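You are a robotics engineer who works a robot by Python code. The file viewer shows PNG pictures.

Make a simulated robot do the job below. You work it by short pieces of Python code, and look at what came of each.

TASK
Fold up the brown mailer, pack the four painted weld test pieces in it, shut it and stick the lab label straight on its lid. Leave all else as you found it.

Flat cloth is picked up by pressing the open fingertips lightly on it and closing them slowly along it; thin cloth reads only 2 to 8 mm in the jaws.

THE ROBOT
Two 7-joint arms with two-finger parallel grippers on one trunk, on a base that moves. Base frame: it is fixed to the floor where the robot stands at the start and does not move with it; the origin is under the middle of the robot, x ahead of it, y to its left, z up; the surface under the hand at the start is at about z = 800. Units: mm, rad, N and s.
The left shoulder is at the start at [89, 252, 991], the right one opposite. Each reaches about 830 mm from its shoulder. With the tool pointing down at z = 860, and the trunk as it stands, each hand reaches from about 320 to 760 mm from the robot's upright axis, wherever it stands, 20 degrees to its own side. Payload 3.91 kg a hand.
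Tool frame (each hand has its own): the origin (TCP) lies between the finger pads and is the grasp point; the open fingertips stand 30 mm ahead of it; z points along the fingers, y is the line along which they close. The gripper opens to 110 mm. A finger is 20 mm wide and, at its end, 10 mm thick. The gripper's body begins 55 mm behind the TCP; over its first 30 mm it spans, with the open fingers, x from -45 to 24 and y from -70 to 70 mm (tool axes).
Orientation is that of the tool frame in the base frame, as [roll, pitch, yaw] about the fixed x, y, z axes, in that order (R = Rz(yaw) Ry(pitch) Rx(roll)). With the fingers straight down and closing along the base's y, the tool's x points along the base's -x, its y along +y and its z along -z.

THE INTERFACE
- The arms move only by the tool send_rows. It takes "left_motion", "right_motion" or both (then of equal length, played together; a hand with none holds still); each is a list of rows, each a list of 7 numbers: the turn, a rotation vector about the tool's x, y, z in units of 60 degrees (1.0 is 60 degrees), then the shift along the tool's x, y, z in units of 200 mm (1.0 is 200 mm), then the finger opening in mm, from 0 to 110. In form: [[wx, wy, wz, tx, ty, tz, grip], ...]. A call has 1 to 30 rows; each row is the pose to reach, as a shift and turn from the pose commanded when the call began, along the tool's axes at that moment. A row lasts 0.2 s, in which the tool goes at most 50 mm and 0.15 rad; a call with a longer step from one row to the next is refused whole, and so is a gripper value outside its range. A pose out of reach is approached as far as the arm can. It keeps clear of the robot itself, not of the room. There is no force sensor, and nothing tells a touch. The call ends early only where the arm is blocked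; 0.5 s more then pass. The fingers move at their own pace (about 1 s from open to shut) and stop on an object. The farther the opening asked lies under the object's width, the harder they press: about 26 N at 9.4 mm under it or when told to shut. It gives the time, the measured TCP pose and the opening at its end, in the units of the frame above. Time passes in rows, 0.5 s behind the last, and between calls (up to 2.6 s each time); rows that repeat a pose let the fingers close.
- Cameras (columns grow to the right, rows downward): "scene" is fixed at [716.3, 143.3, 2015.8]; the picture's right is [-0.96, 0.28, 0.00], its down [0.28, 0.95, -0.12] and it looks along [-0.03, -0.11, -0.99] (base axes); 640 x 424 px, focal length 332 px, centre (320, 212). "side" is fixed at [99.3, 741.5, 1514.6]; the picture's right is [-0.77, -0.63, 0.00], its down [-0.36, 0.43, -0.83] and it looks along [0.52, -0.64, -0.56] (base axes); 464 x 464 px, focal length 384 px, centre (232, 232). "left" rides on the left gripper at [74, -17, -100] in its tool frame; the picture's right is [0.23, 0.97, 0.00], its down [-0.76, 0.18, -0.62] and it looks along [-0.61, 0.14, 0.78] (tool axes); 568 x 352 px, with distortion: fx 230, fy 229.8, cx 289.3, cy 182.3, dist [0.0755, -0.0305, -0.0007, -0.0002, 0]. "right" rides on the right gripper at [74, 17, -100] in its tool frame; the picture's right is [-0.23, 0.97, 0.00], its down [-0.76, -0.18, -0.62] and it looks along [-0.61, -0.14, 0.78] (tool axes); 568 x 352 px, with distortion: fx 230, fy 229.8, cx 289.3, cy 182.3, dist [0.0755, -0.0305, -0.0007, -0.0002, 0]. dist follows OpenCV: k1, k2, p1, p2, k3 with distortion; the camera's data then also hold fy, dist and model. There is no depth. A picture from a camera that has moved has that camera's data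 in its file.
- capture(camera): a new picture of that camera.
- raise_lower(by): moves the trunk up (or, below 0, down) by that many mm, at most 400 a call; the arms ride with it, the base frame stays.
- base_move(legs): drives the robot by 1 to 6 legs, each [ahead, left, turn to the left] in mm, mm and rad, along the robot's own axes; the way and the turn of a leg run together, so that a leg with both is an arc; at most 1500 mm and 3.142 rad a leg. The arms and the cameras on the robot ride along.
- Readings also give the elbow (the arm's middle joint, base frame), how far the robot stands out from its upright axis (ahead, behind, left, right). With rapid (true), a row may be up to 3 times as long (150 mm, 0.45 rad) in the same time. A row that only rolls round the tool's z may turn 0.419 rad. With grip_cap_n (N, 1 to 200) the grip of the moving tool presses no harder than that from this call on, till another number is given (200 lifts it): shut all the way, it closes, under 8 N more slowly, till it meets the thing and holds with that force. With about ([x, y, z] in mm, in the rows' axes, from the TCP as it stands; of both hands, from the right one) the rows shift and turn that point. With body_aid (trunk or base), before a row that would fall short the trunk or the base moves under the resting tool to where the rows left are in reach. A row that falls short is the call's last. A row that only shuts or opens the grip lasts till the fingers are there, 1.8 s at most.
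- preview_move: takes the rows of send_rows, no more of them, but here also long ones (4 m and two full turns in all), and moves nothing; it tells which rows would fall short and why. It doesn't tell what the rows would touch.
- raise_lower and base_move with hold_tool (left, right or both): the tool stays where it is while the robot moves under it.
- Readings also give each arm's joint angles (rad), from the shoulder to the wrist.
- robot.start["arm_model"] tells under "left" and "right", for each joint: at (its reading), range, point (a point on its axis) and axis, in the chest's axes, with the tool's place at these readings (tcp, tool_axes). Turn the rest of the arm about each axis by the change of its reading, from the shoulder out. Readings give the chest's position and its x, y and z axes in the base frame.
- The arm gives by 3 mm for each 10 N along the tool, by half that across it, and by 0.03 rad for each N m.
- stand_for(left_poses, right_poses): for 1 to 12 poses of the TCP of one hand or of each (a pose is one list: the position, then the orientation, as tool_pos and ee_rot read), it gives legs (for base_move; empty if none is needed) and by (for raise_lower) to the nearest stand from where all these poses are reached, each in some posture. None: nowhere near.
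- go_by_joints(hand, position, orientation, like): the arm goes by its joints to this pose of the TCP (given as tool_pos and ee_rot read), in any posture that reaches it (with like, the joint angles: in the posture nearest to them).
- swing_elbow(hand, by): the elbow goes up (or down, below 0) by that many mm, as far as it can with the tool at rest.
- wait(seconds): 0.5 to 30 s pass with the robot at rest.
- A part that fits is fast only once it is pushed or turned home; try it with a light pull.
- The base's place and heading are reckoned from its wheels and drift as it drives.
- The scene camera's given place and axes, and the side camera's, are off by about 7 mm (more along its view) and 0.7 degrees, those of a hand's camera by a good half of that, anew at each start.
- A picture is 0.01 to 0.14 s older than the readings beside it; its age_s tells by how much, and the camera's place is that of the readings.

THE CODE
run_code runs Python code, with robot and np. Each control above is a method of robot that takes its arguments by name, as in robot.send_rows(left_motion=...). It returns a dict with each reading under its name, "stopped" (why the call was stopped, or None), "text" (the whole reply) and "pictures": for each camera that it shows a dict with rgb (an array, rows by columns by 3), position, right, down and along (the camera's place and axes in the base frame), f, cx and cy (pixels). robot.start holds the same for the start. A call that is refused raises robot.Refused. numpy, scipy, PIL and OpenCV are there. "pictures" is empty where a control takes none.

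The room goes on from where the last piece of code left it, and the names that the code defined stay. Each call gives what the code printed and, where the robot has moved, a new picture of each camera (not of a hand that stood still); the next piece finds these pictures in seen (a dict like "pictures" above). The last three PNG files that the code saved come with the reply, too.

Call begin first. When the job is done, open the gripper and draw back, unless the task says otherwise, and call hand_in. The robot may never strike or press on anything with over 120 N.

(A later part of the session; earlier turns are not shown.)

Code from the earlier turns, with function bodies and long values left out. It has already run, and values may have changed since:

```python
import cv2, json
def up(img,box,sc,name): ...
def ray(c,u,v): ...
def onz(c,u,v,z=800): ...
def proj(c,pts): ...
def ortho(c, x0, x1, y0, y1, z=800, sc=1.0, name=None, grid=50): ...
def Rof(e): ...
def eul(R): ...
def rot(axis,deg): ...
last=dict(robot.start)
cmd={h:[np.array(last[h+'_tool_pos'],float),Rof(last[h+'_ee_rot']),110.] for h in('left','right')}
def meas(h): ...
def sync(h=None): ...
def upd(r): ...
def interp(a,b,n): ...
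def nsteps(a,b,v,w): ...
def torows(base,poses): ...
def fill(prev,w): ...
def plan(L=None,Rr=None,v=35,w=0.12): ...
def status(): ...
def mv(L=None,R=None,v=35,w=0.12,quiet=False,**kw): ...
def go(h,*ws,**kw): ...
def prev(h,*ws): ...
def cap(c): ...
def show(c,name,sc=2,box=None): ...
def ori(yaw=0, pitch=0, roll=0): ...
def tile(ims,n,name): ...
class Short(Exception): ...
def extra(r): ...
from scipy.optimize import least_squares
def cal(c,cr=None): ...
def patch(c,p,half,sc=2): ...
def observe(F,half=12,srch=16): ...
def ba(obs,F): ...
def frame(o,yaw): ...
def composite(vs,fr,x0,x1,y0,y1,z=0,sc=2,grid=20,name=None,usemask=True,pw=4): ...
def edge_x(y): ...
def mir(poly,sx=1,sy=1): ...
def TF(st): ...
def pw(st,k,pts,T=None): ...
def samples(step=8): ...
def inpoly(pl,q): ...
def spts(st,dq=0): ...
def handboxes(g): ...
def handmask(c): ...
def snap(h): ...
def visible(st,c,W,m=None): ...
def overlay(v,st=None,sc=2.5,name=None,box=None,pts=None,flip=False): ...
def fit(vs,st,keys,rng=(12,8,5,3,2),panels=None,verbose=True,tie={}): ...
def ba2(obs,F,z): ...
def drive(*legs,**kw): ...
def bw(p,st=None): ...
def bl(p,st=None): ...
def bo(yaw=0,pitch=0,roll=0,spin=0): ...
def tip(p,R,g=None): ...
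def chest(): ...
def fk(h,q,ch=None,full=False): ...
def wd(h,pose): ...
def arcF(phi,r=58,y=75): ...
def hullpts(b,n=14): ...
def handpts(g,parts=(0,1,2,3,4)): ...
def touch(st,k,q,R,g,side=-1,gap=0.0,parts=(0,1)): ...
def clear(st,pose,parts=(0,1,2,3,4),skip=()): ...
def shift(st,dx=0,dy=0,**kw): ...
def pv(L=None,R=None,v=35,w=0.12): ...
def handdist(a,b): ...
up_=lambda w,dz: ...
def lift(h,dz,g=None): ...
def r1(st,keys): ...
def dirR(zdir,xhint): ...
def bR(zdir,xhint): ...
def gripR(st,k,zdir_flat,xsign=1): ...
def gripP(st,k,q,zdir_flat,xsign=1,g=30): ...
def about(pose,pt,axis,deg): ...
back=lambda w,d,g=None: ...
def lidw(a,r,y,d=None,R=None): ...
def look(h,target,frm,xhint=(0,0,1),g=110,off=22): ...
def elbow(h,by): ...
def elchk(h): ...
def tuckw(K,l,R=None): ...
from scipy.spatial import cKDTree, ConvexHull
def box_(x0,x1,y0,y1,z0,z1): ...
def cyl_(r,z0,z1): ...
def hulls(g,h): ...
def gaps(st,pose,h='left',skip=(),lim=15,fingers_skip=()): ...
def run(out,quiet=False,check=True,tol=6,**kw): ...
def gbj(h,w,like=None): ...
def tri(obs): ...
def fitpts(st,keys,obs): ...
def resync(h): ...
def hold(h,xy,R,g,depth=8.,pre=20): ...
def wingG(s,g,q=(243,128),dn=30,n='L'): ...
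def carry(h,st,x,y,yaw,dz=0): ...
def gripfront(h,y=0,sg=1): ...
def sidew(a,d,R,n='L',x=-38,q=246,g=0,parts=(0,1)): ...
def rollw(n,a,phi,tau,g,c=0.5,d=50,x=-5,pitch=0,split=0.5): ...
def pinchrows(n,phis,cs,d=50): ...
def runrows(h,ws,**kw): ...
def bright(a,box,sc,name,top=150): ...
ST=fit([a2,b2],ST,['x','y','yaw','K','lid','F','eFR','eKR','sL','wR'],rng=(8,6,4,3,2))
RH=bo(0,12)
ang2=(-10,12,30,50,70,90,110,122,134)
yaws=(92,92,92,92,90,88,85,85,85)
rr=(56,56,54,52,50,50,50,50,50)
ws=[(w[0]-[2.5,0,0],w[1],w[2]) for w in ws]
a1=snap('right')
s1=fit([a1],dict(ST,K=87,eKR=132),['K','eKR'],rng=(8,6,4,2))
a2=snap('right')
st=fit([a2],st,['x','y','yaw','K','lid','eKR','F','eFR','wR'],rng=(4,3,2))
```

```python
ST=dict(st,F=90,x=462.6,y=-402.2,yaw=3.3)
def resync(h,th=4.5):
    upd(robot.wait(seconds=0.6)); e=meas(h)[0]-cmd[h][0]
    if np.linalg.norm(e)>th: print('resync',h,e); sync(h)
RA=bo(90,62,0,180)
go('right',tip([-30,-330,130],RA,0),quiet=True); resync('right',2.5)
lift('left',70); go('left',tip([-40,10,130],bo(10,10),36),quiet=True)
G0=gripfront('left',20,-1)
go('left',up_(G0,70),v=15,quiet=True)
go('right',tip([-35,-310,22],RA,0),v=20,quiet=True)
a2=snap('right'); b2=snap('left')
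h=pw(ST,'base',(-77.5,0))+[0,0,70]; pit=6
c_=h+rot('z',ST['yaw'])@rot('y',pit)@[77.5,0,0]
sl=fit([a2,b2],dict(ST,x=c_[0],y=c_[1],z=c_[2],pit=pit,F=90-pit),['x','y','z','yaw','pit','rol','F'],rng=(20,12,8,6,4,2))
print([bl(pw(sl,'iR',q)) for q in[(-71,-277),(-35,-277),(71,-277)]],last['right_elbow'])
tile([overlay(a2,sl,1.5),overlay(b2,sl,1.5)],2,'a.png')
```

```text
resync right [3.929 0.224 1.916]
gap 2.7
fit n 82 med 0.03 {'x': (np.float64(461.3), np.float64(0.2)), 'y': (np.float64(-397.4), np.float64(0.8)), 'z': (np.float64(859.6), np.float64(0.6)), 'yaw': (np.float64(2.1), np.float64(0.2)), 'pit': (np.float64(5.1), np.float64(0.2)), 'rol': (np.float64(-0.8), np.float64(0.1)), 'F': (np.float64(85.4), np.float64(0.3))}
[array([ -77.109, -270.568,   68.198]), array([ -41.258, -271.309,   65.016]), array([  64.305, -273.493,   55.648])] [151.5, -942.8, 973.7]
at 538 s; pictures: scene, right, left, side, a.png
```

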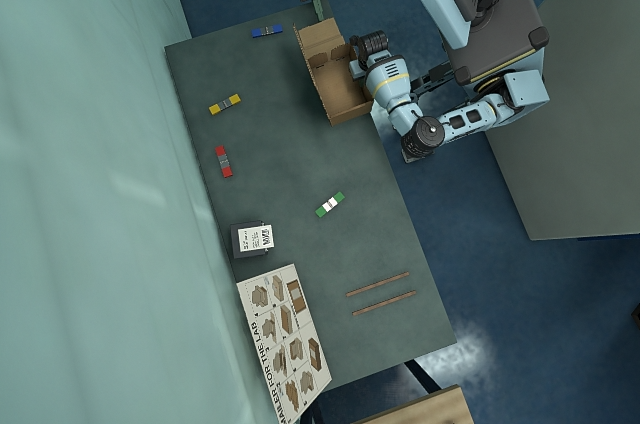

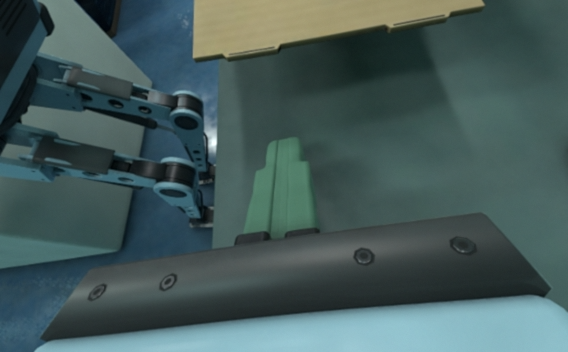

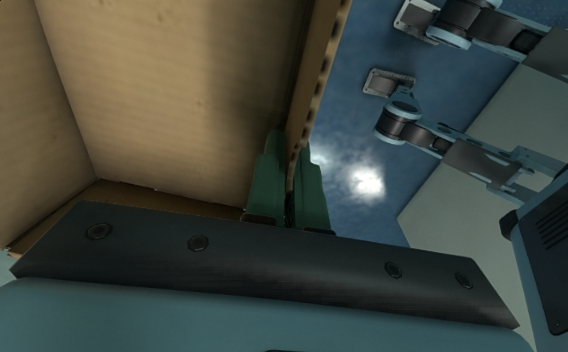

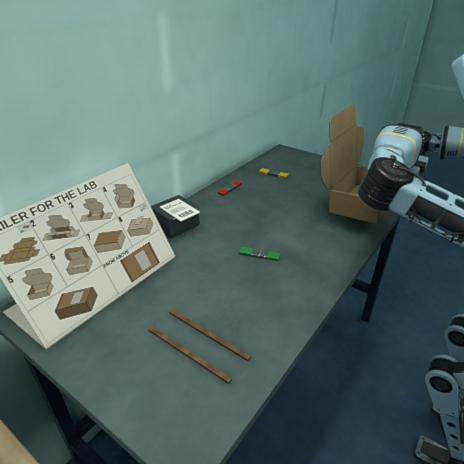

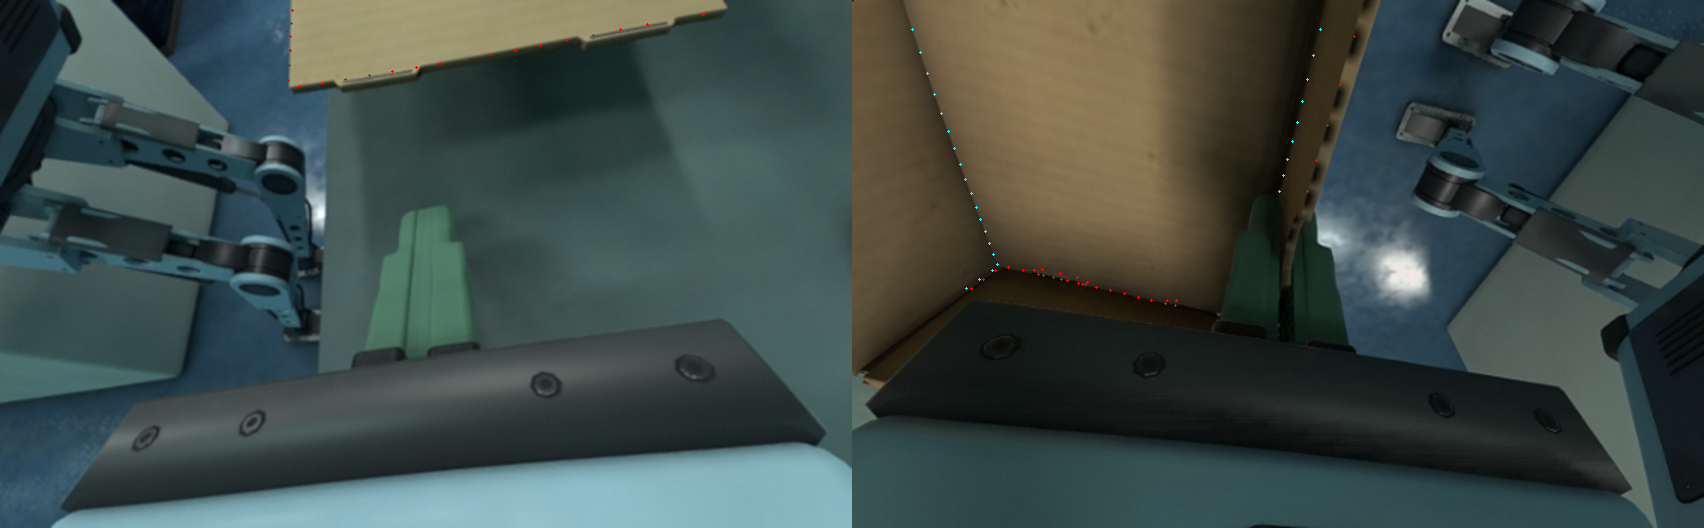

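```python
go('right',tip([-35,-240,26],RA,0),v=15,quiet=True)
mv(R=[tip([-35,-240,35],RA,0),tip([-36,-239,44],RA,0)],L=[up_(G0,35),up_(G0,0)],v=8,quiet=True)
go('left',up_(G0,-3.5),v=4,quiet=True)
seq=[(24,5),(37,7),(52,8),(66,8),(80,8)]
ws=[sidew(a,d,RA,'R',x=-36)[0] for a,d in seq]; print([handdist(w,cmd['left']) for w in ws])
go('right',*ws,v=8)
a1=snap('right'); s1=fit([a1],dict(ST,sR=80,rR=7,iR=7),['sR','iR'],rng=(12,8,6,4,2),tie={'rR':'iR'})
go('right',ws[3],ws[2],sidew(42,3,RA,'R')[0],sidew(30,0,RA,'R')[0],v=7,quiet=True)
go('right',back(cmd['right'],70),quiet=True); go('right',look('right',[0,-130,50],[-110,-400,200],g=110),quiet=True)
a2=snap('right'); st=fit([a2],dict(ST,sR=51,rR=2,iR=2),['sR','iR'],rng=(10,8,6,4,2),tie={'rR':'iR'})
st=fit([a2],st,['x','y','yaw','sR','iR','K'],rng=(4,3,2),tie={'rR':'iR'})
tile([overlay(a1,s1,1.5),overlay(a2,st,1.5)],2,'a.png')
```

```text
[np.float64(178.3), np.float64(152.0), np.float64(119.7), np.float64(88.7), np.float64(56.0)]
 left: p=[ 384.2 -384.   855.5] err=[0.123 2.694 3.5  ] rerr=[ 0.4 -0.4 -0. ] gap=2.7 q=[2.316, 0.262, -1.67, 1.782, -1.454, 1.485, -0.009] el=[336.6, -81.2, 1072.7]
 right: p=[ 434.  -563.7  942. ] err=[-1.82  -0.552 -0.713] rerr=[-0.1  0.1  0.1] gap=0.1 q=[2.032, 1.047, -1.372, 1.803, -0.702, 1.03, -1.11] el=[200.4, -917.1, 1003.8]
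fit n 112 med 0.25 {'sR': (np.float64(81.9), np.float64(0.3)), 'iR': (np.float64(5.7), np.float64(0.3))}
fit n 226 med 0.25 {'sR': (np.float64(47.4), np.float64(0.3)), 'iR': (np.float64(1.5), np.float64(0.4))}
fit n 229 med 0.2 {'x': (np.float64(461.5), np.float64(0.3)), 'y': (np.float64(-403.8), np.float64(0.4)), 'yaw': (np.float64(3.4), np.float64(0.1)), 'sR': (np.float64(47.6), np.float64(0.5)), 'iR': (np.float64(1.5), np.float64(0.5)), 'K': (np.float64(87.2), np.float64(0.4))}
at 554 s; pictures: scene, right, left, side, a.png
```

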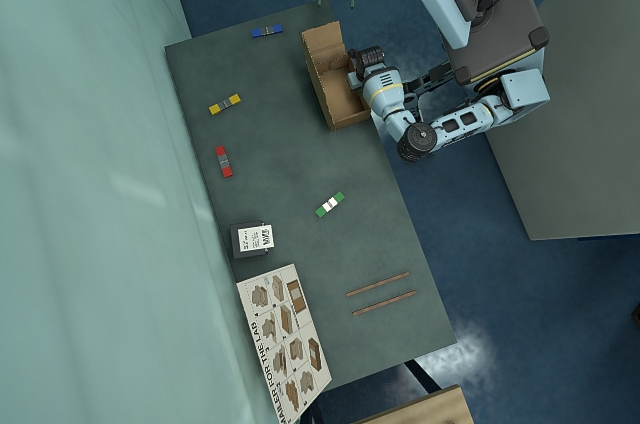

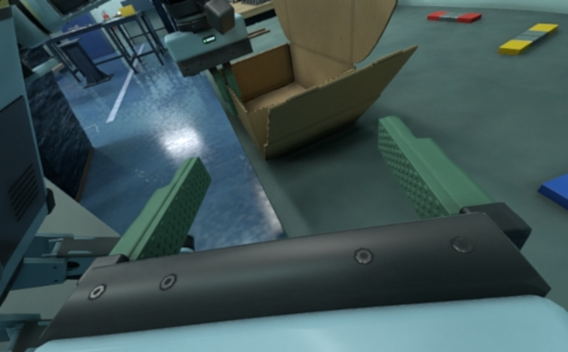

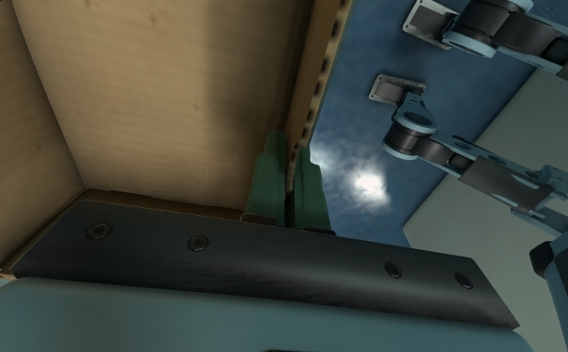

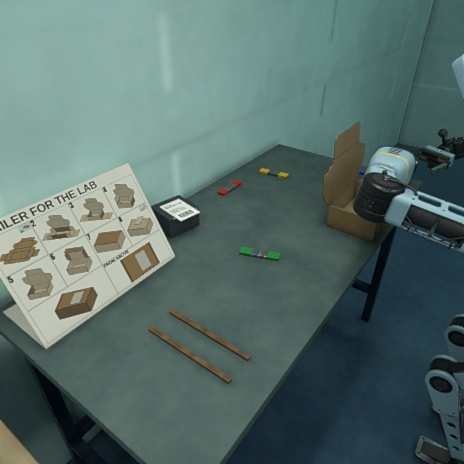

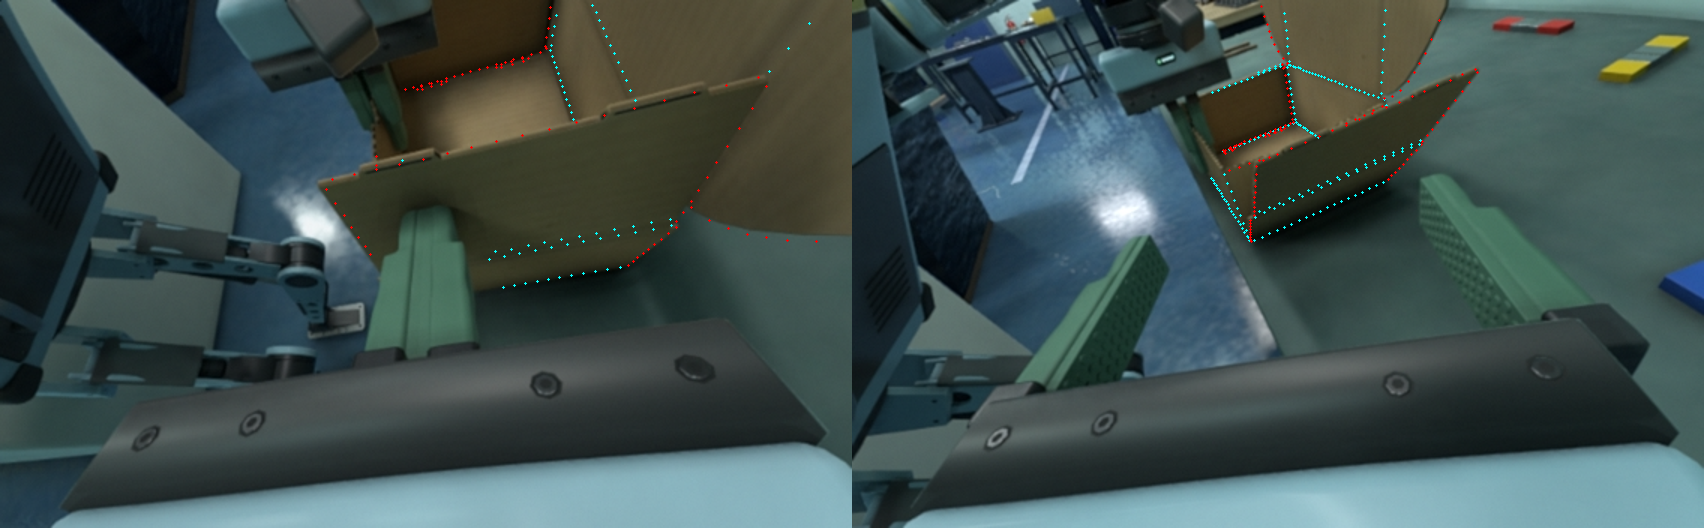

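```python
ST=dict(st,x=461.8,y=-403.2)
go('left',up_(G0,0),v=4,quiet=True); go('left',(None,None,16),quiet=True)
G1=gripP(ST,'F',(-77.5-24,66),(1,0),-1,16)
go('left',G1,v=15,quiet=True); resync('left'); go('left',G1,quiet=True); go('left',(None,None,0),quiet=True); print(last['left_finger_gap'])
G1=(G1[0],G1[1],0); go('left',up_(G1,-3.5),v=4,quiet=True)
seq=[(37,0,46,20,0),(55,8,45,20,0),(70,13,42,20,0),(82,14,36,25,0),(89,22,30,30,0),(90,45,22,40,0),(90,70,10,54,0),(90,90,0,None,5)]
WS=[];SS_=[]
for a,phi,tau,g,c in seq:
    w,s=rollw('R',a,phi,tau,g,c,split=0.5 if phi<30 else 0.8); WS.append(w); SS_.append(s)
print([gaps(s,w,'right',lim=5,fingers_skip=['iR']) for w,s in zip(WS,SS_)],handdist(WS[-1],cmd['left']))
pre=[tip([-20,-300,200],bo(-45,20,0),20),(WS[0][0]+[0,-30,30],WS[0][1],20)]
pv(R=pre+WS)
```

```text
2.6
[{}, {}, {}, {}, {}, {}, {}, {'sR': 5.0}] 13.5
30 every row is in reach
at 558 s; pictures: scene, left, side
```

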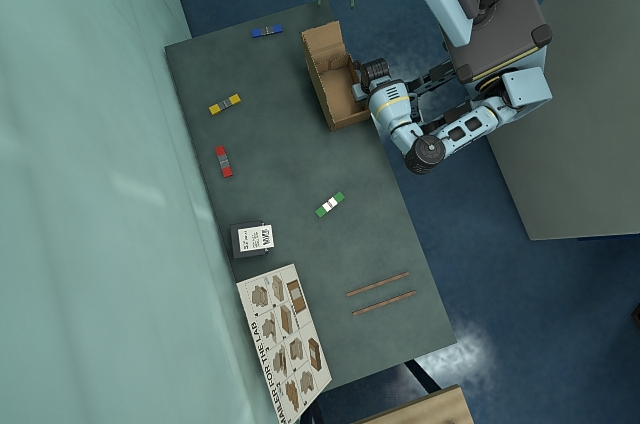

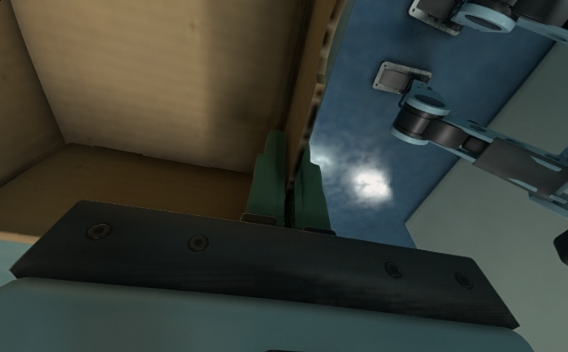

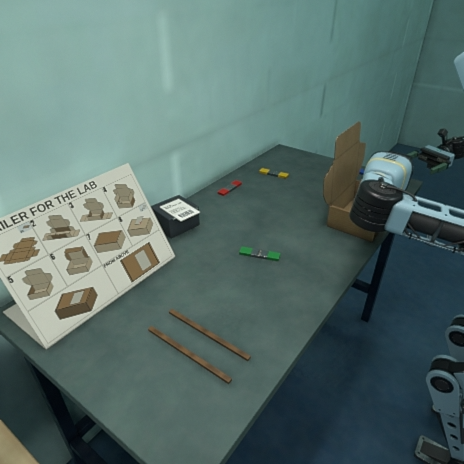

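```python
go('right',*pre,quiet=True); resync('right'); go('right',WS[0],v=15,quiet=True)
go('right',*WS[1:5],v=8,w=0.06,quiet=True)
go('right',*WS[5:8],v=7,w=0.06)
a1=snap('right')
overlay(a1,dict(SS_[-1],rR=88,iR=2),2,'a.png',box=(100,0,500,260));
```

```text
left: p=[ 379.2 -341.3  855.2] err=[-1.375  0.542  3.2  ] rerr=[ 0.2 -0.4  0.1] gap=2.6 q=[2.311, 0.396, -1.667, 1.894, -1.466, 1.492, -0.028] el=[324.0, -37.1, 1067.7]
 right: p=[ 461.8 -498.6  912. ] err=[-0.557 -0.324 -1.472] rerr=[ 0.4 -0.3 -0.5] gap=59.2 q=[2.316, 0.478, -1.536, 1.639, -1.436, 1.656, -2.021] el=[316.4, -773.3, 1070.2]
at 574 s; pictures: scene, right, side, a.png
```

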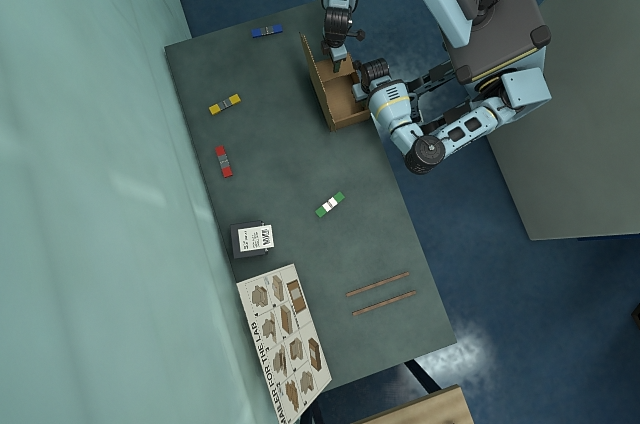

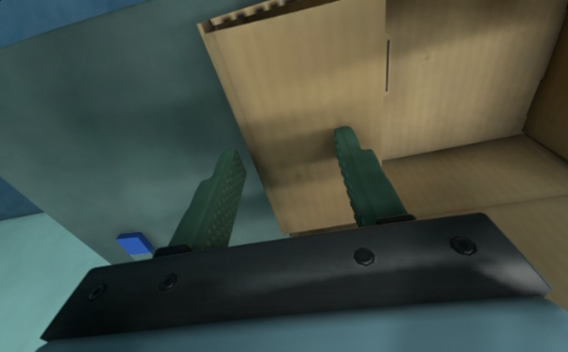

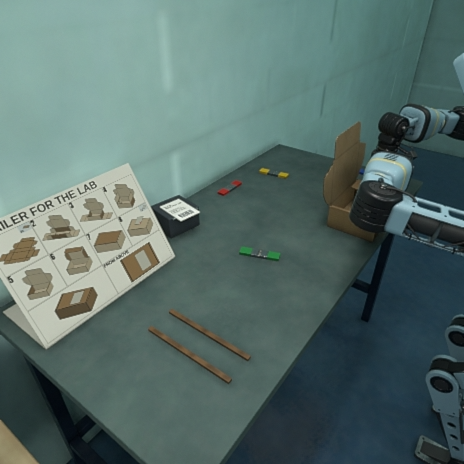

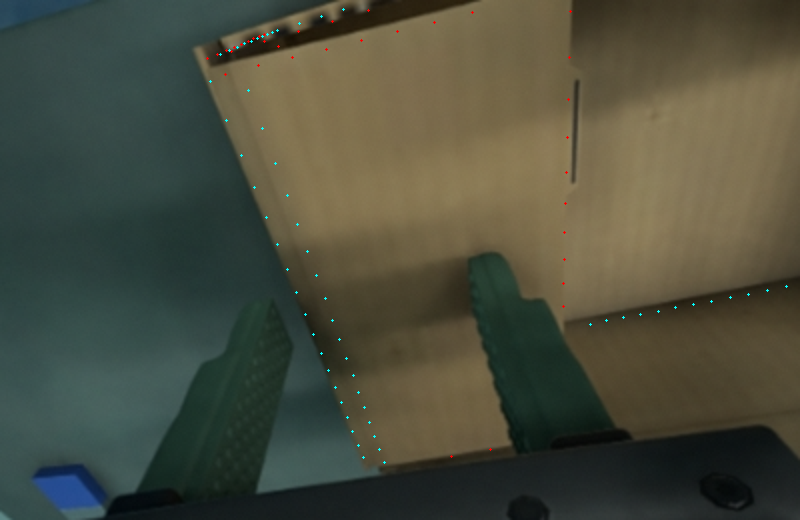

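```python
phis=(95,105,115,123,130,136,142,148,153,157); cs=(5,4,3,2.5,2,1.5,1,1,1,1)
runrows('right',pinchrows('R',phis,cs),quiet=True); print(last['right_finger_gap'],cmd['right'][2],bl(meas('right')[0]+30*meas('right')[1][:,2]))
R0=bo(0,0)
runrows('right',[tip([-5,-105,5.5],R0,cmd['right'][2])],quiet=True); print(last['right_finger_gap'],bl(meas('right')[0]+30*meas('right')[1][:,2]))
a0=snap('right')
for g,yc in((26,107),(21,109),(16,111),(10,113),(0,114)):
    runrows('right',[tip([-5,-yc,5.5],R0,g)],quiet=True); print(g,last['right_finger_gap'],(meas('right')[0]-cmd['right'][0]).round(1),(meas('left')[0]-cmd['left'][0]).round(1))
a1=snap('right'); bright(a1,(150,0,370,230),3,'a.png')
```

```text
34.0 33.50062452014393 [  -6.266 -104.737   35.1  ]
34.0 [  -5.562 -103.035    4.8  ]
26 29.8 [-1.4  1.3 -1.2] [-1.1 -0.2  4.3]
21 24.6 [-1.6  2.7 -0.2] [-1.2 -0.3  4.3]
16 19.1 [-1.6  1.1 -0.2] [-1.2 -0.3  4.2]
10 10.8 [-1.1  0.4  0.7] [-1.3 -0.2  4.2]
0 9.1 [-1.5 -0.6 -0.9] [-1.4 -0.1  4.2]
at 587 s; pictures: scene, right, side, a.png
```

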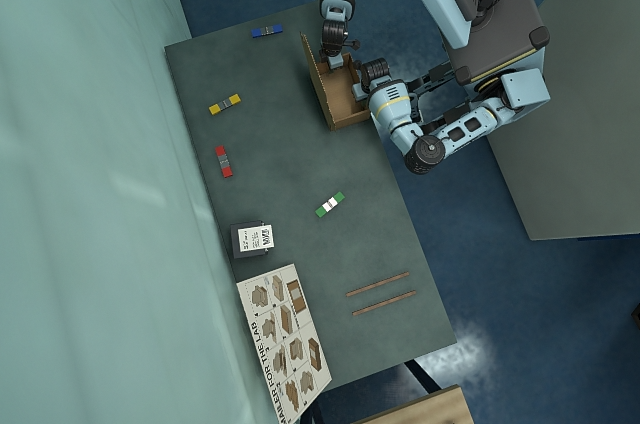

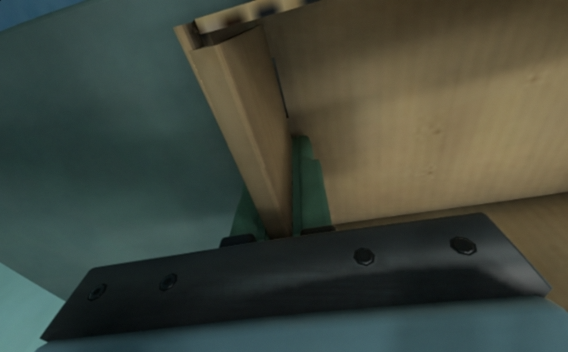

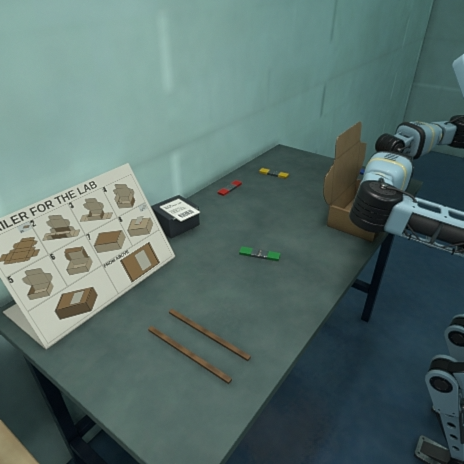

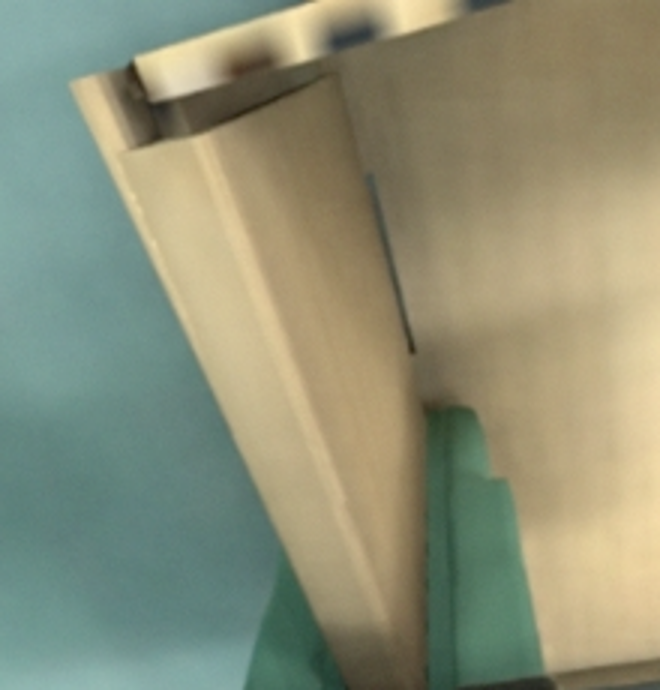

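```python
for g in(10,14,20,30): runrows('right',[tip([-5,-114,5.5],R0,g)],quiet=True)
go('right',tip([-5,-114,110],R0,30),v=20,quiet=True); go('right',tip([-70,-150,170],bo(0,0),110),quiet=True)
go('left',up_(G1,0),v=4,quiet=True); go('left',(None,None,30),quiet=True); go('left',back(cmd['left'],95),quiet=True)
go('left',tip([-70,200,180],bo(30,0),110),tip([-60,160,170],bo(-25,0),110),quiet=True)
go('right',tip([-60,-70,150],bo(15,-5),110),quiet=True)
ST=dict(ST,sR=90,rR=92,iR=87,eKR=90,eFR=90)
a2=snap('left'); b2=snap('right')
ST=fit([a2,b2],ST,['x','y','yaw','K','lid','F','sL','sR'],rng=(6,4,3,2))
tile([overlay(a2,None,1.5),overlay(b2,None,1.5)],2,'a.png')
```

```text
fit n 427 med 0.22 {'x': (np.float64(459.9), np.float64(0.1)), 'y': (np.float64(-403.4), np.float64(0.2)), 'yaw': (np.float64(3.0), np.float64(0.0)), 'K': (np.float64(87.7), np.float64(1.2)), 'lid': (np.float64(-14.1), np.float64(8.1)), 'F': (np.float64(90.6), np.float64(0.1)), 'sL': (np.float64(89.3), np.float64(0.2)), 'sR': (np.float64(88.4), np.float64(0.2))}
at 600 s; pictures: scene, right, left, side, a.png
```

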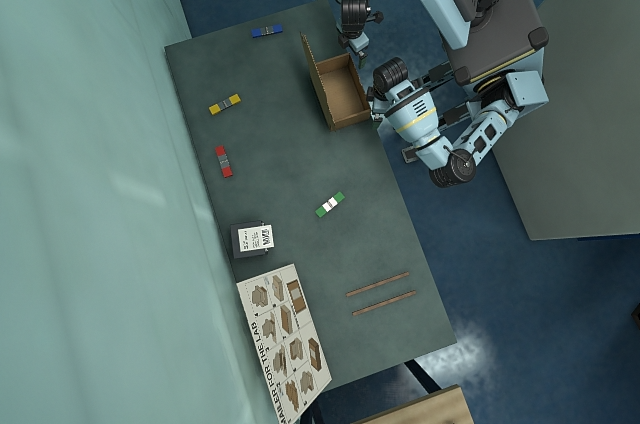

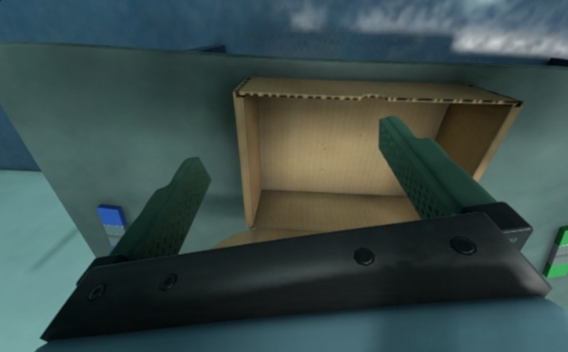

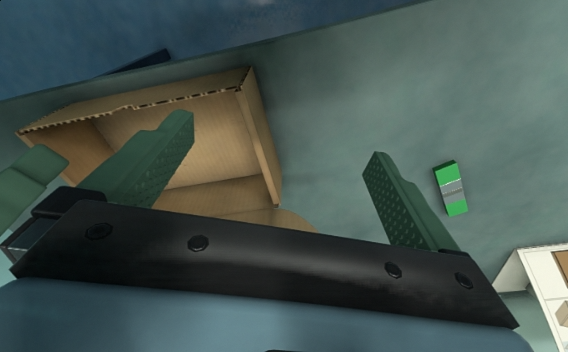

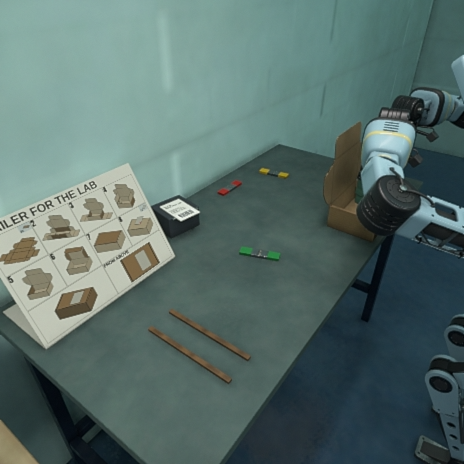

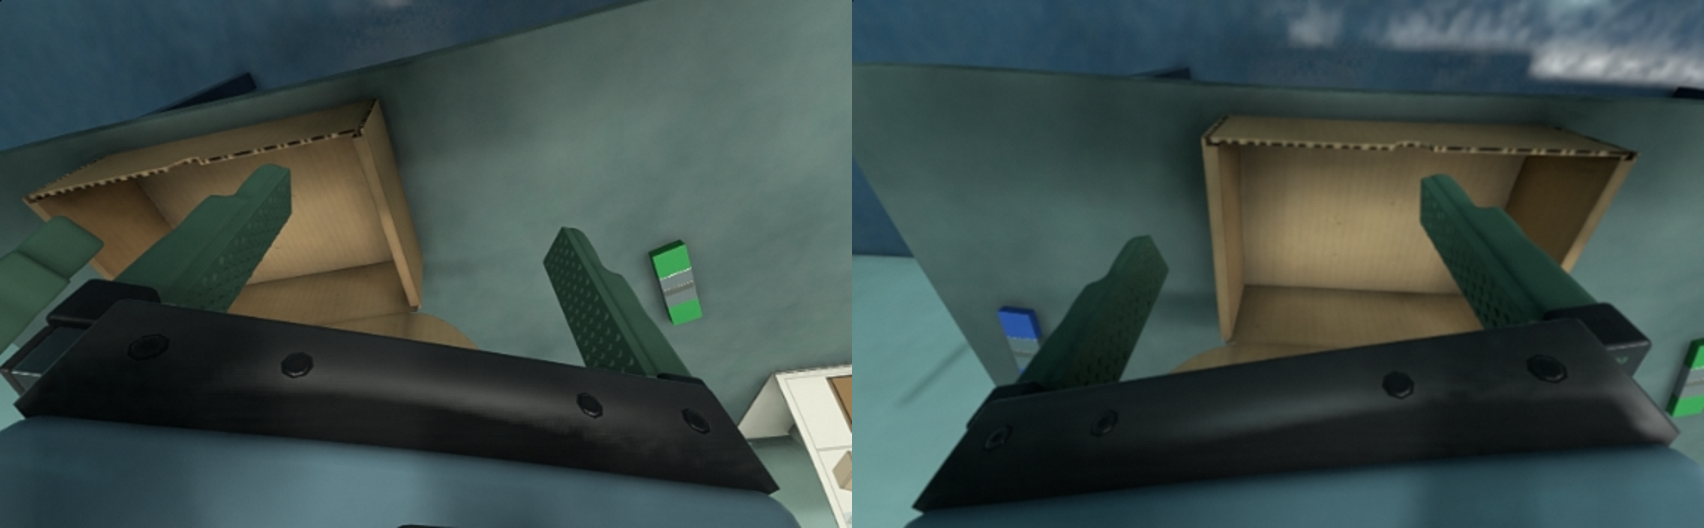

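```python
ST['lid']=-3; ST['K']=87
go('right',([400,-690,1000],ori(0,5),110),quiet=True)
tv=[]
for frm in([-20,420,120],[60,380,300]):
    go('left',look('left',[-260,0,0],frm),quiet=True); tv.append(snap('left'))
go('left',([480,-60,960],ori(10,0),110),quiet=True)
drive([50,0,0])
go('left',([560,-20,930],ori(23,0),110),quiet=True)
g1=snap('left')
def piece(v,center,z=812,half=90,name=None):
    im=composite([v],frame([center[0],center[1],z],0),-half,half,-half,half,sc=3,grid=20,usemask=False); return im
tile([overlay(v,None,1.2) for v in tv]+[piece(g1,(620,-12))],3,'a.png')
```

```text
Traceback (most recent call last):
  File "code96", line 7, in <module>
    go('left',([480,-60,960],ori(10,0),110),quiet=True)
    ~~^^^^^^^^^^^^^^^^^^^^^^^^^^^^^^^^^^^^^^^^^^^^^^^^^
  File "code3", line 53, in go
    def go(h,*ws,**kw): return mv(L=list(ws),**kw) if h=='left' else mv(R=list(ws),**kw)
                               ~~^^^^^^^^^^^^^^^^^
  File "code3", line 52, in mv
    def mv(L=None,R=None,v=35,w=0.12,quiet=False,**kw): return run(plan(L,R,v,w),quiet,**kw)
                                                               ~~~^^^^^^^^^^^^^^^^^^^^^^^^^^
  File "code59", line 9, in run
    raise Short(f'preview of {N} rows ({len(idx)} shown): '+pr['text'])
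Short: preview of 14 rows (14 shown): left hand would fall short: row 1, 2, 3, 4, 5 (row 1: joint 6 at its end (1 is at the shoulder); short by 5.0 mm and 0.105 rad; another posture of the arm reaches the last pose; with body_aid the robot looks for a place from which the rows are in reach)
at 608 s; pictures: scene, right, left, side
```

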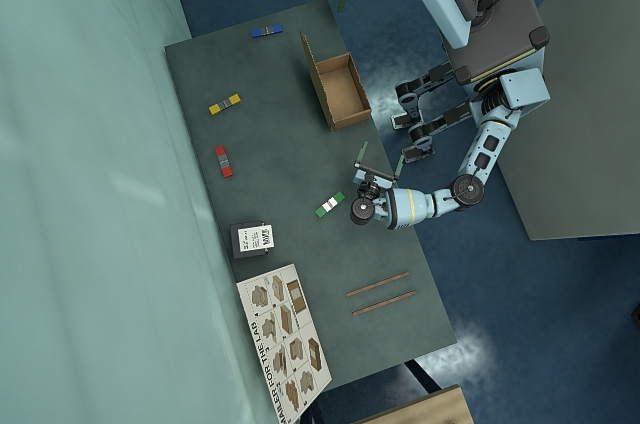

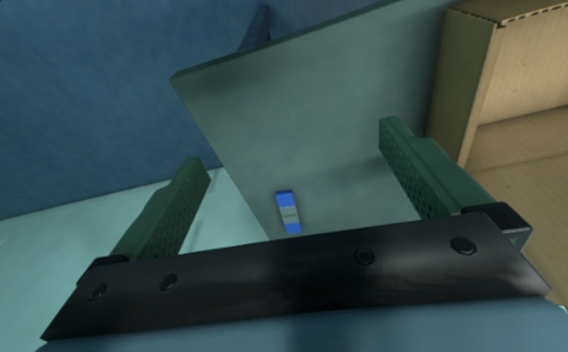

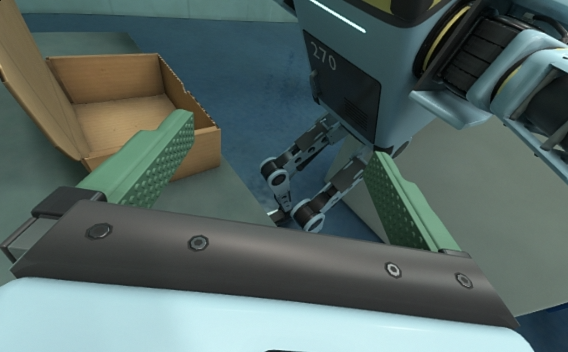

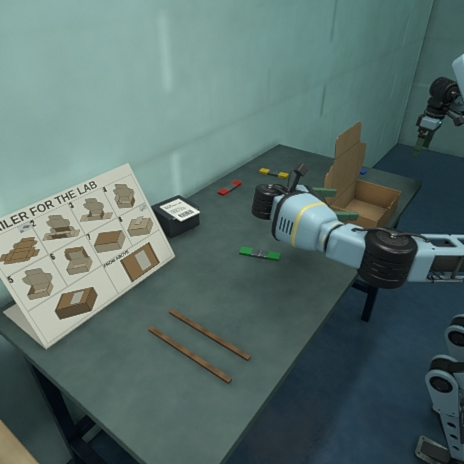

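```python
go('left',([440,-60,990],ori(-90,55,0)@rot('z',180),110),([450,-60,980],ori(70,0),110),([480,-60,960],ori(10,0),110),quiet=True)
drive([50,0,0])
go('left',([560,-20,930],ori(23,0),110),quiet=True)
g1=snap('left')
def piece(v,center,z=812,half=90,name=None):
    im=composite([v],frame([center[0],center[1],z],0),-half,half,-half,half,sc=3,grid=20,usemask=False); return im
tile([overlay(v,None,1.2) for v in tv]+[piece(g1,(620,-12))],3,'a.png')
```

```text
base [-26.5, -390.4, 0.002] None []
at 617 s; pictures: scene, right, left, side
```

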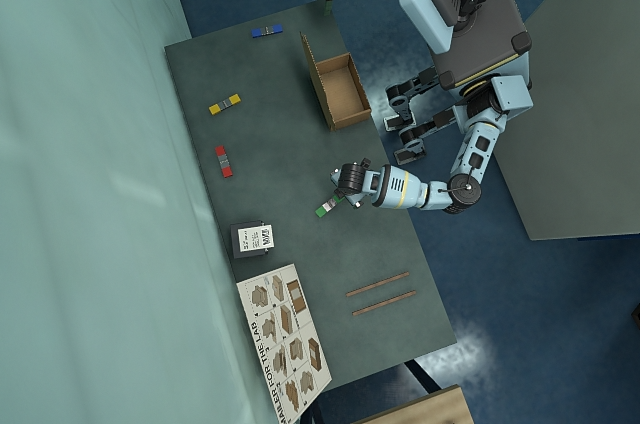

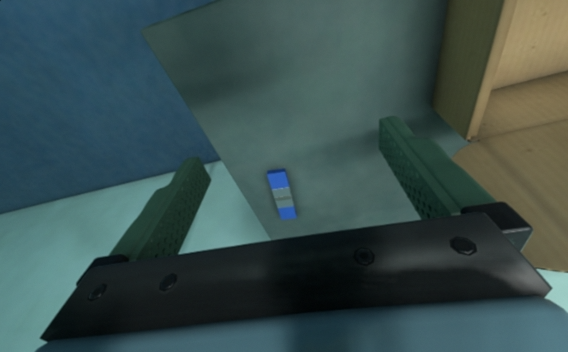

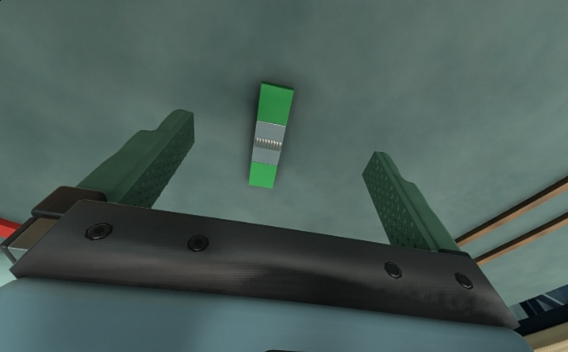

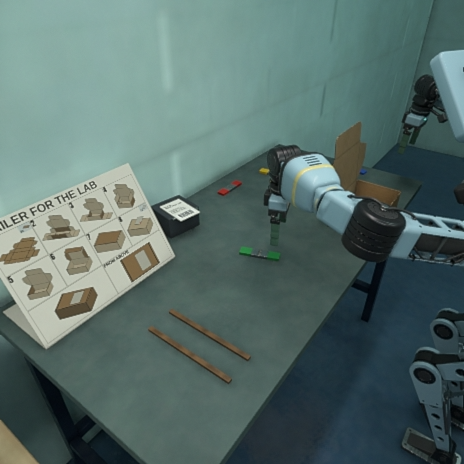

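```python
HUE={'green':(50,85),'blue':(100,130),'yellow':(18,35),'red':(-10,10)}
def paintmask(v,col):
    hsv=cv2.cvtColor(v['rgb'],cv2.COLOR_RGB2HSV).astype(int); hh=hsv[...,0]; hh=np.where(hh>165,hh-180,hh); lo,hi=HUE[col]
    return ((hh>=lo)&(hh<=hi)&(hsv[...,1]>(135 if col!='yellow' else 160))&(hsv[...,2]>45))
def fitpiece(vs,col,x0,free=False):
    data=[]
    for v in vs:
        c=cal(v); m=paintmask(v,col); n,lab,stt,cen=cv2.connectedComponentsWithStats(m.astype(np.uint8))
        u0=proj(c,np.array([x0[0],x0[1],810.])); rad=np.linalg.norm(proj(c,np.array([x0[0],x0[1],810.])+90*c['right'])-u0)
        ks=[k for k in range(1,n) if stt[k,4]>40 and np.linalg.norm(cen[k]-u0)<rad]; ks=sorted(ks,key=lambda k:-stt[k,4])[:2]
        for k in ks:
            cn=max(cv2.findContours(cv2.resize((lab==k).astype(np.uint8)*255,None,fx=4,fy=4,interpolation=cv2.INTER_LINEAR)//128,cv2.RETR_EXTERNAL,cv2.CHAIN_APPROX_NONE)[0],key=len)[::3,0]
            cn=(cn+0.5)/4-0.5; data.append((c,cn,onz(c,*cen[k],808)))
    cs=np.array([d[2] for d in data]); ax=np.linalg.svd(cs-cs.mean(0))[2][0]; th=np.degrees(np.arctan2(ax[1],ax[0]))
    if np.cos(np.radians(th-x0[2]))<0: th+=180
    ax=rot('z',th)[:,0]; ctr=cs.mean(0); sg=np.sign((cs-ctr)@ax)
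    def f(x):
        L,Wd,H,Pn=x[3:] if free else PD; out=[]
        for (c,cn,_),s_ in zip(data,sg):
            uv=proj(c,box_(s_*L/2,s_*(L/2-Pn),-Wd/2,Wd/2,0,H)@rot('z',x[2]).T+[x[0],x[1],800]); e=ConvexHull(uv).equations
            out.append((cn@e[:,:2].T+e[:,2]).max(1))
        return np.concatenate(out)
    s=least_squares(f,[ctr[0],ctr[1],th]+(list(PD) if free else []),loss='soft_l1',f_scale=0.5); print(col,len(data),s.x.round(1),np.median(abs(s.fun)).round(2)); return s.x
PD=(120,32,10,35)
go('left',([570,-80,900],ori(60,0),110),quiet=True); g2=snap('left')
x=fitpiece([g1,g2],'green',(620,-12,23),free=True)
tile([overlay(v,None,1.4) for v in tv],2,'a.png')
```

```text
green 4 [613.7  -5.1  23.  123.7  24.5   3.9  33.4] 1.29
at 618 s; pictures: scene, left, side, a.png
```

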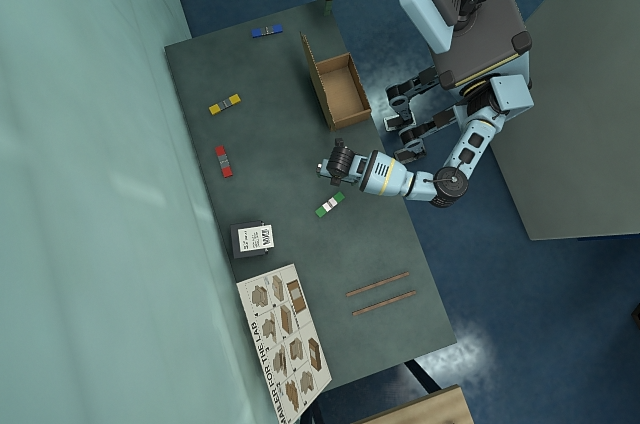

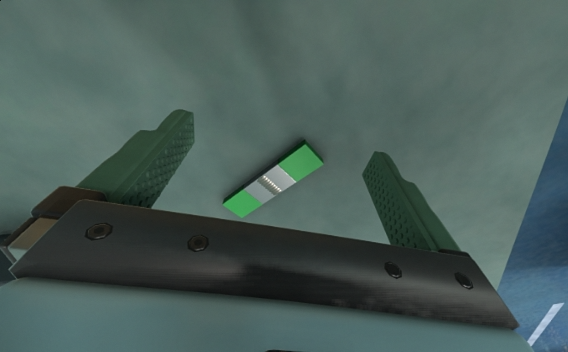

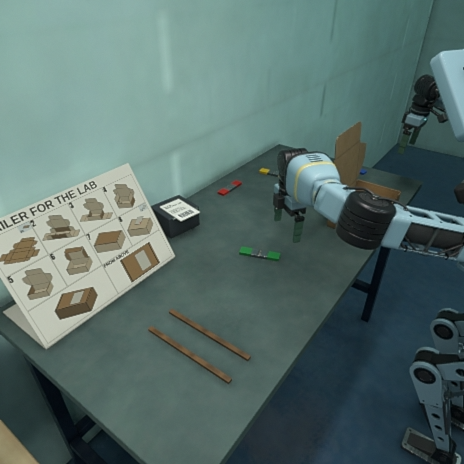

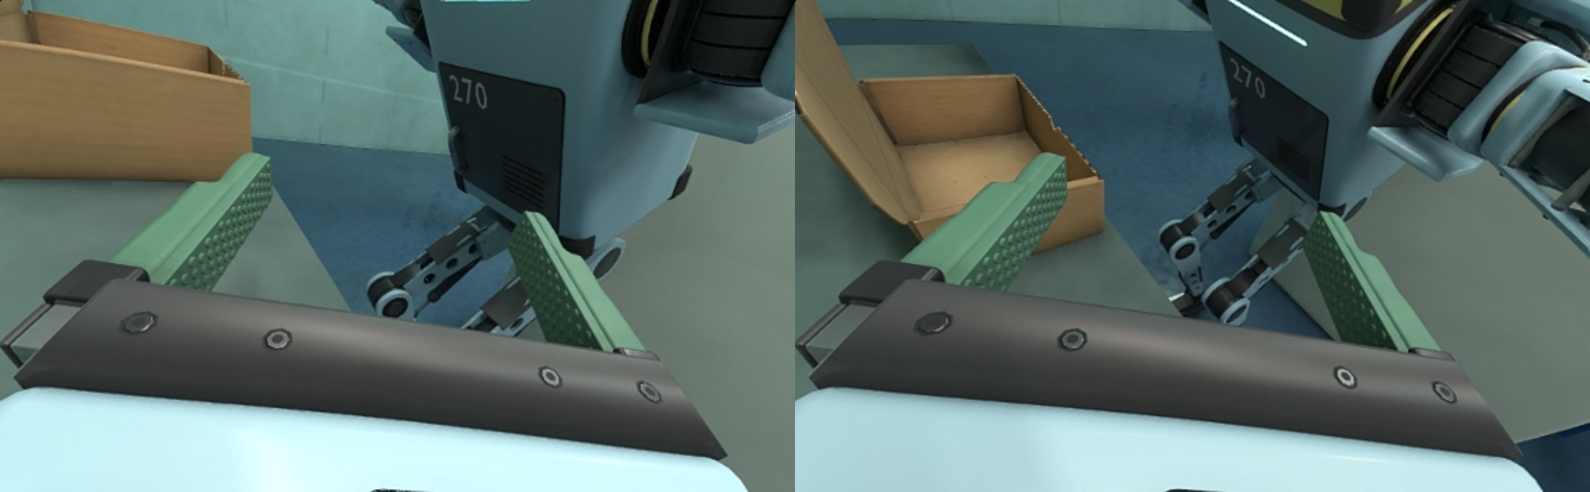

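```python
for a,b in(((403,64),(381,82)),((315,45),(303,29)),((281,216),(312,221))): print(tri([(tv[0],a),(tv[1],b)])-[-72.6,-390.8,0])
C4=np.array([tri([(g1,a),(g2,b)]) for a,b in(((262,84),(307,143)),((294,90),(325,164)),((272,188),(241,218)),((249,184),(224,205)))]); print(C4,C4.mean(0),np.linalg.norm(C4-np.roll(C4,1,0),axis=1))
hsv=cv2.cvtColor(g2['rgb'],cv2.COLOR_RGB2HSV); print(hsv[163,303],hsv[203,243],hsv[100,300],hsv[150,140])
```

```text
[124.617 123.847 929.987]
[ 122.152 -139.581  927.43 ]
[372.585 263.538 785.062]
[[561.036 -45.042 811.329]
 [549.093 -18.837 812.648]
 [659.399  28.555 811.229]
 [667.416   1.428 813.913]] [609.236  -8.474 812.28 ] [116.116  28.829 120.064  28.414]
[ 66 136 142] [ 67 153 155] [83 57 94] [68 90 65]
at 618 s; pictures: none, as the robot has not moved
```

```python
def paintmask(v,col):
    hsv=cv2.cvtColor(v['rgb'],cv2.COLOR_RGB2HSV).astype(int); hh=hsv[...,0]; hh=np.where(hh>165,hh-180,hh); lo,hi=HUE[col]
    return ((hh>=lo)&(hh<=hi)&(hsv[...,1]>{'green':108,'yellow':150}.get(col,125))&(hsv[...,2]>35))
PD=(120,30,12,35)
xg=fitpiece([g1,g2],'green',(610,-8,23))
def settle(h,w,n=1,th=1.0):
    """go to w, then take out the tracking error"""
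    go(h,w,v=15,quiet=True)
    for i in range(n):
        upd(robot.wait(seconds=0.5)); e=meas(h)[0]-w[0]
        if np.linalg.norm(e)>th: go(h,(cmd[h][0]-e*0.8,None),quiet=True)
    return cmd[h][0]-w[0]
def pick(h,x,R=None):
    R=ori(x[2],0) if R is None else R
    w=(np.array([x[0],x[1],802.5])-30*R[:,2],R,62); w=(w[0]+[0,0,802.5-(handpts(62,(0,1))@R.T+w[0])[:,2].min()],R,62)
    go(h,up_(w,70),quiet=True); resync(h); o=settle(h,up_(w,20)); go(h,(w[0]+o,R,62),v=8,quiet=True)
    go(h,(None,None,0),quiet=True); print('gap',last[h+'_finger_gap'],'tcp',meas(h)[0])
    z=meas(h)[0][2]; go(h,up_(cmd[h],40),v=12,quiet=True); go(h,up_(cmd[h],100),v=25,quiet=True); print('gap',last[h+'_finger_gap']); return z
zg=pick('left',(609.5,-8,23.3))
```

```text
green 4 [610.8  -8.5  23.7] 1.0
gap 29.9 tcp [608.7  -8.9 831.9]
gap 29.8
at 627 s; pictures: scene, left, side
```

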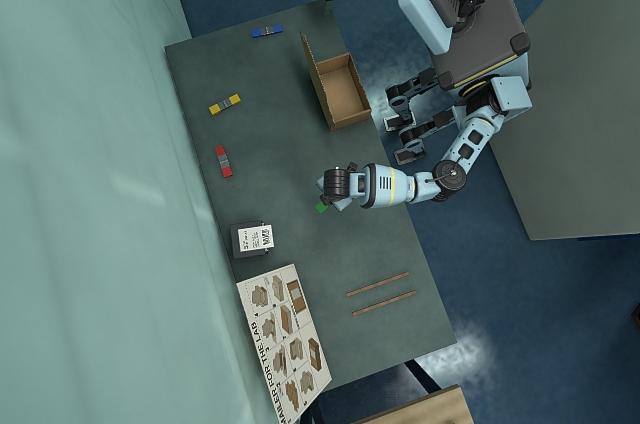

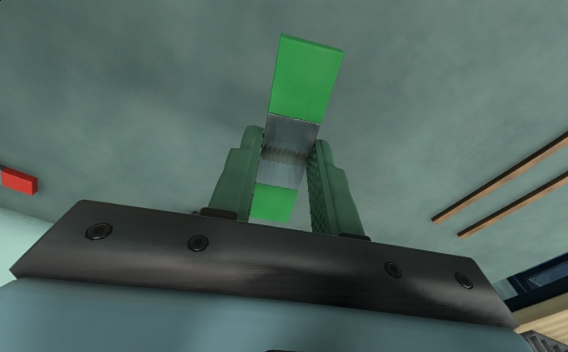

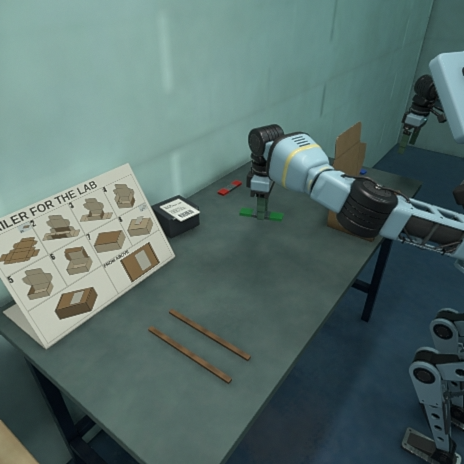

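```python
def place(h,y,zg,x=6):
    global ST
    R=bo(0,0)
    go(h,tip([-25,y,135],R,0),v=25,quiet=True)
    a=snap(h); st=fit([a],ST,['x','y','yaw'],rng=(10,6,4,3,2),panels=['base','F','sL','sR','iL','iR','rL','rR','K']); 
    if np.hypot(st['x']-ST['x'],st['y']-ST['y'])>12: overlay(a,st,1.5,'a.png'); raise Short('box moved?')
    ST=st; R=bo(0,0); w=tip([x,y,0],R,0); w[0][2]=zg+3.0
    go(h,up_(w,125),quiet=True); o=settle(h,up_(w,22)); go(h,(w[0]+o,R,0),v=6,quiet=True); print('place err',meas(h)[0]-w[0])
    go(h,(None,None,35),quiet=True); go(h,up_(cmd[h],25),v=10,quiet=True); go(h,up_(cmd[h],85),quiet=True)
    go(h,tip([-50,y,140],R,110),quiet=True)
go('left',([450,-90,970],ori(8,0),0),v=25,quiet=True)
place('left',66,zg)
```

```text
fit n 184 med 0.23 {'x': (np.float64(460.0), np.float64(0.1)), 'y': (np.float64(-401.1), np.float64(0.1)), 'yaw': (np.float64(2.9), np.float64(0.1))}
place err [ 1.016  0.661 -0.6  ]
at 640 s; pictures: scene, left, side
```

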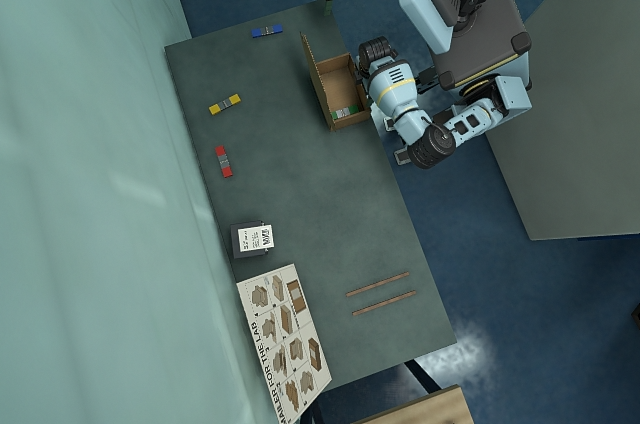

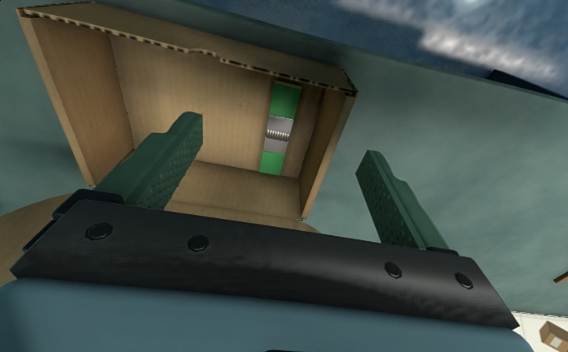

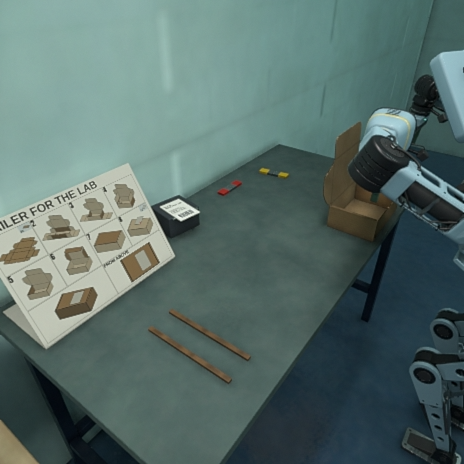

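```python
go('left',([430,-80,990],ori(0,8),110),quiet=True)
go('right',([600,-735,930],ori(0,0),110),quiet=True); b1=snap('right')
go('right',([620,-765,900],ori(30,0),110),quiet=True); b2=snap('right')
xb=fitpiece([b1,b2],'blue',(660,-733,0))
def drawpiece(v,x,sc=1.5):
    return overlay(v,None,sc,pts=box_(-60,60,-15,15,12,12)@rot('z',x[2]).T+[x[0],x[1],800])
tile([drawpiece(b1,xb),drawpiece(b2,xb)],2,'a.png')
```

```text
Traceback (most recent call last):
  File "code102", line 4, in <module>
    go('right',([620,-765,900],ori(30,0),110),quiet=True); b2=snap('right')
    ~~^^^^^^^^^^^^^^^^^^^^^^^^^^^^^^^^^^^^^^^^^^^^^^^^^^^
  File "code3", line 53, in go
    def go(h,*ws,**kw): return mv(L=list(ws),**kw) if h=='left' else mv(R=list(ws),**kw)
                                                                     ~~^^^^^^^^^^^^^^^^^
  File "code3", line 52, in mv
    def mv(L=None,R=None,v=35,w=0.12,quiet=False,**kw): return run(plan(L,R,v,w),quiet,**kw)
                                                               ~~~^^^^^^^^^^^^^^^^^^^^^^^^^^
  File "code59", line 9, in run
    raise Short(f'preview of {N} rows ({len(idx)} shown): '+pr['text'])
Short: preview of 5 rows (5 shown): right hand would fall short: row 4, 5 (row 4: joint 7 at its end (1 is at the shoulder); short by 12.0 mm and 0.14 rad; another posture of the arm reaches the last pose; with body_aid the robot looks for a place from which the rows are in reach)
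at 643 s; pictures: scene, right, left, side
```

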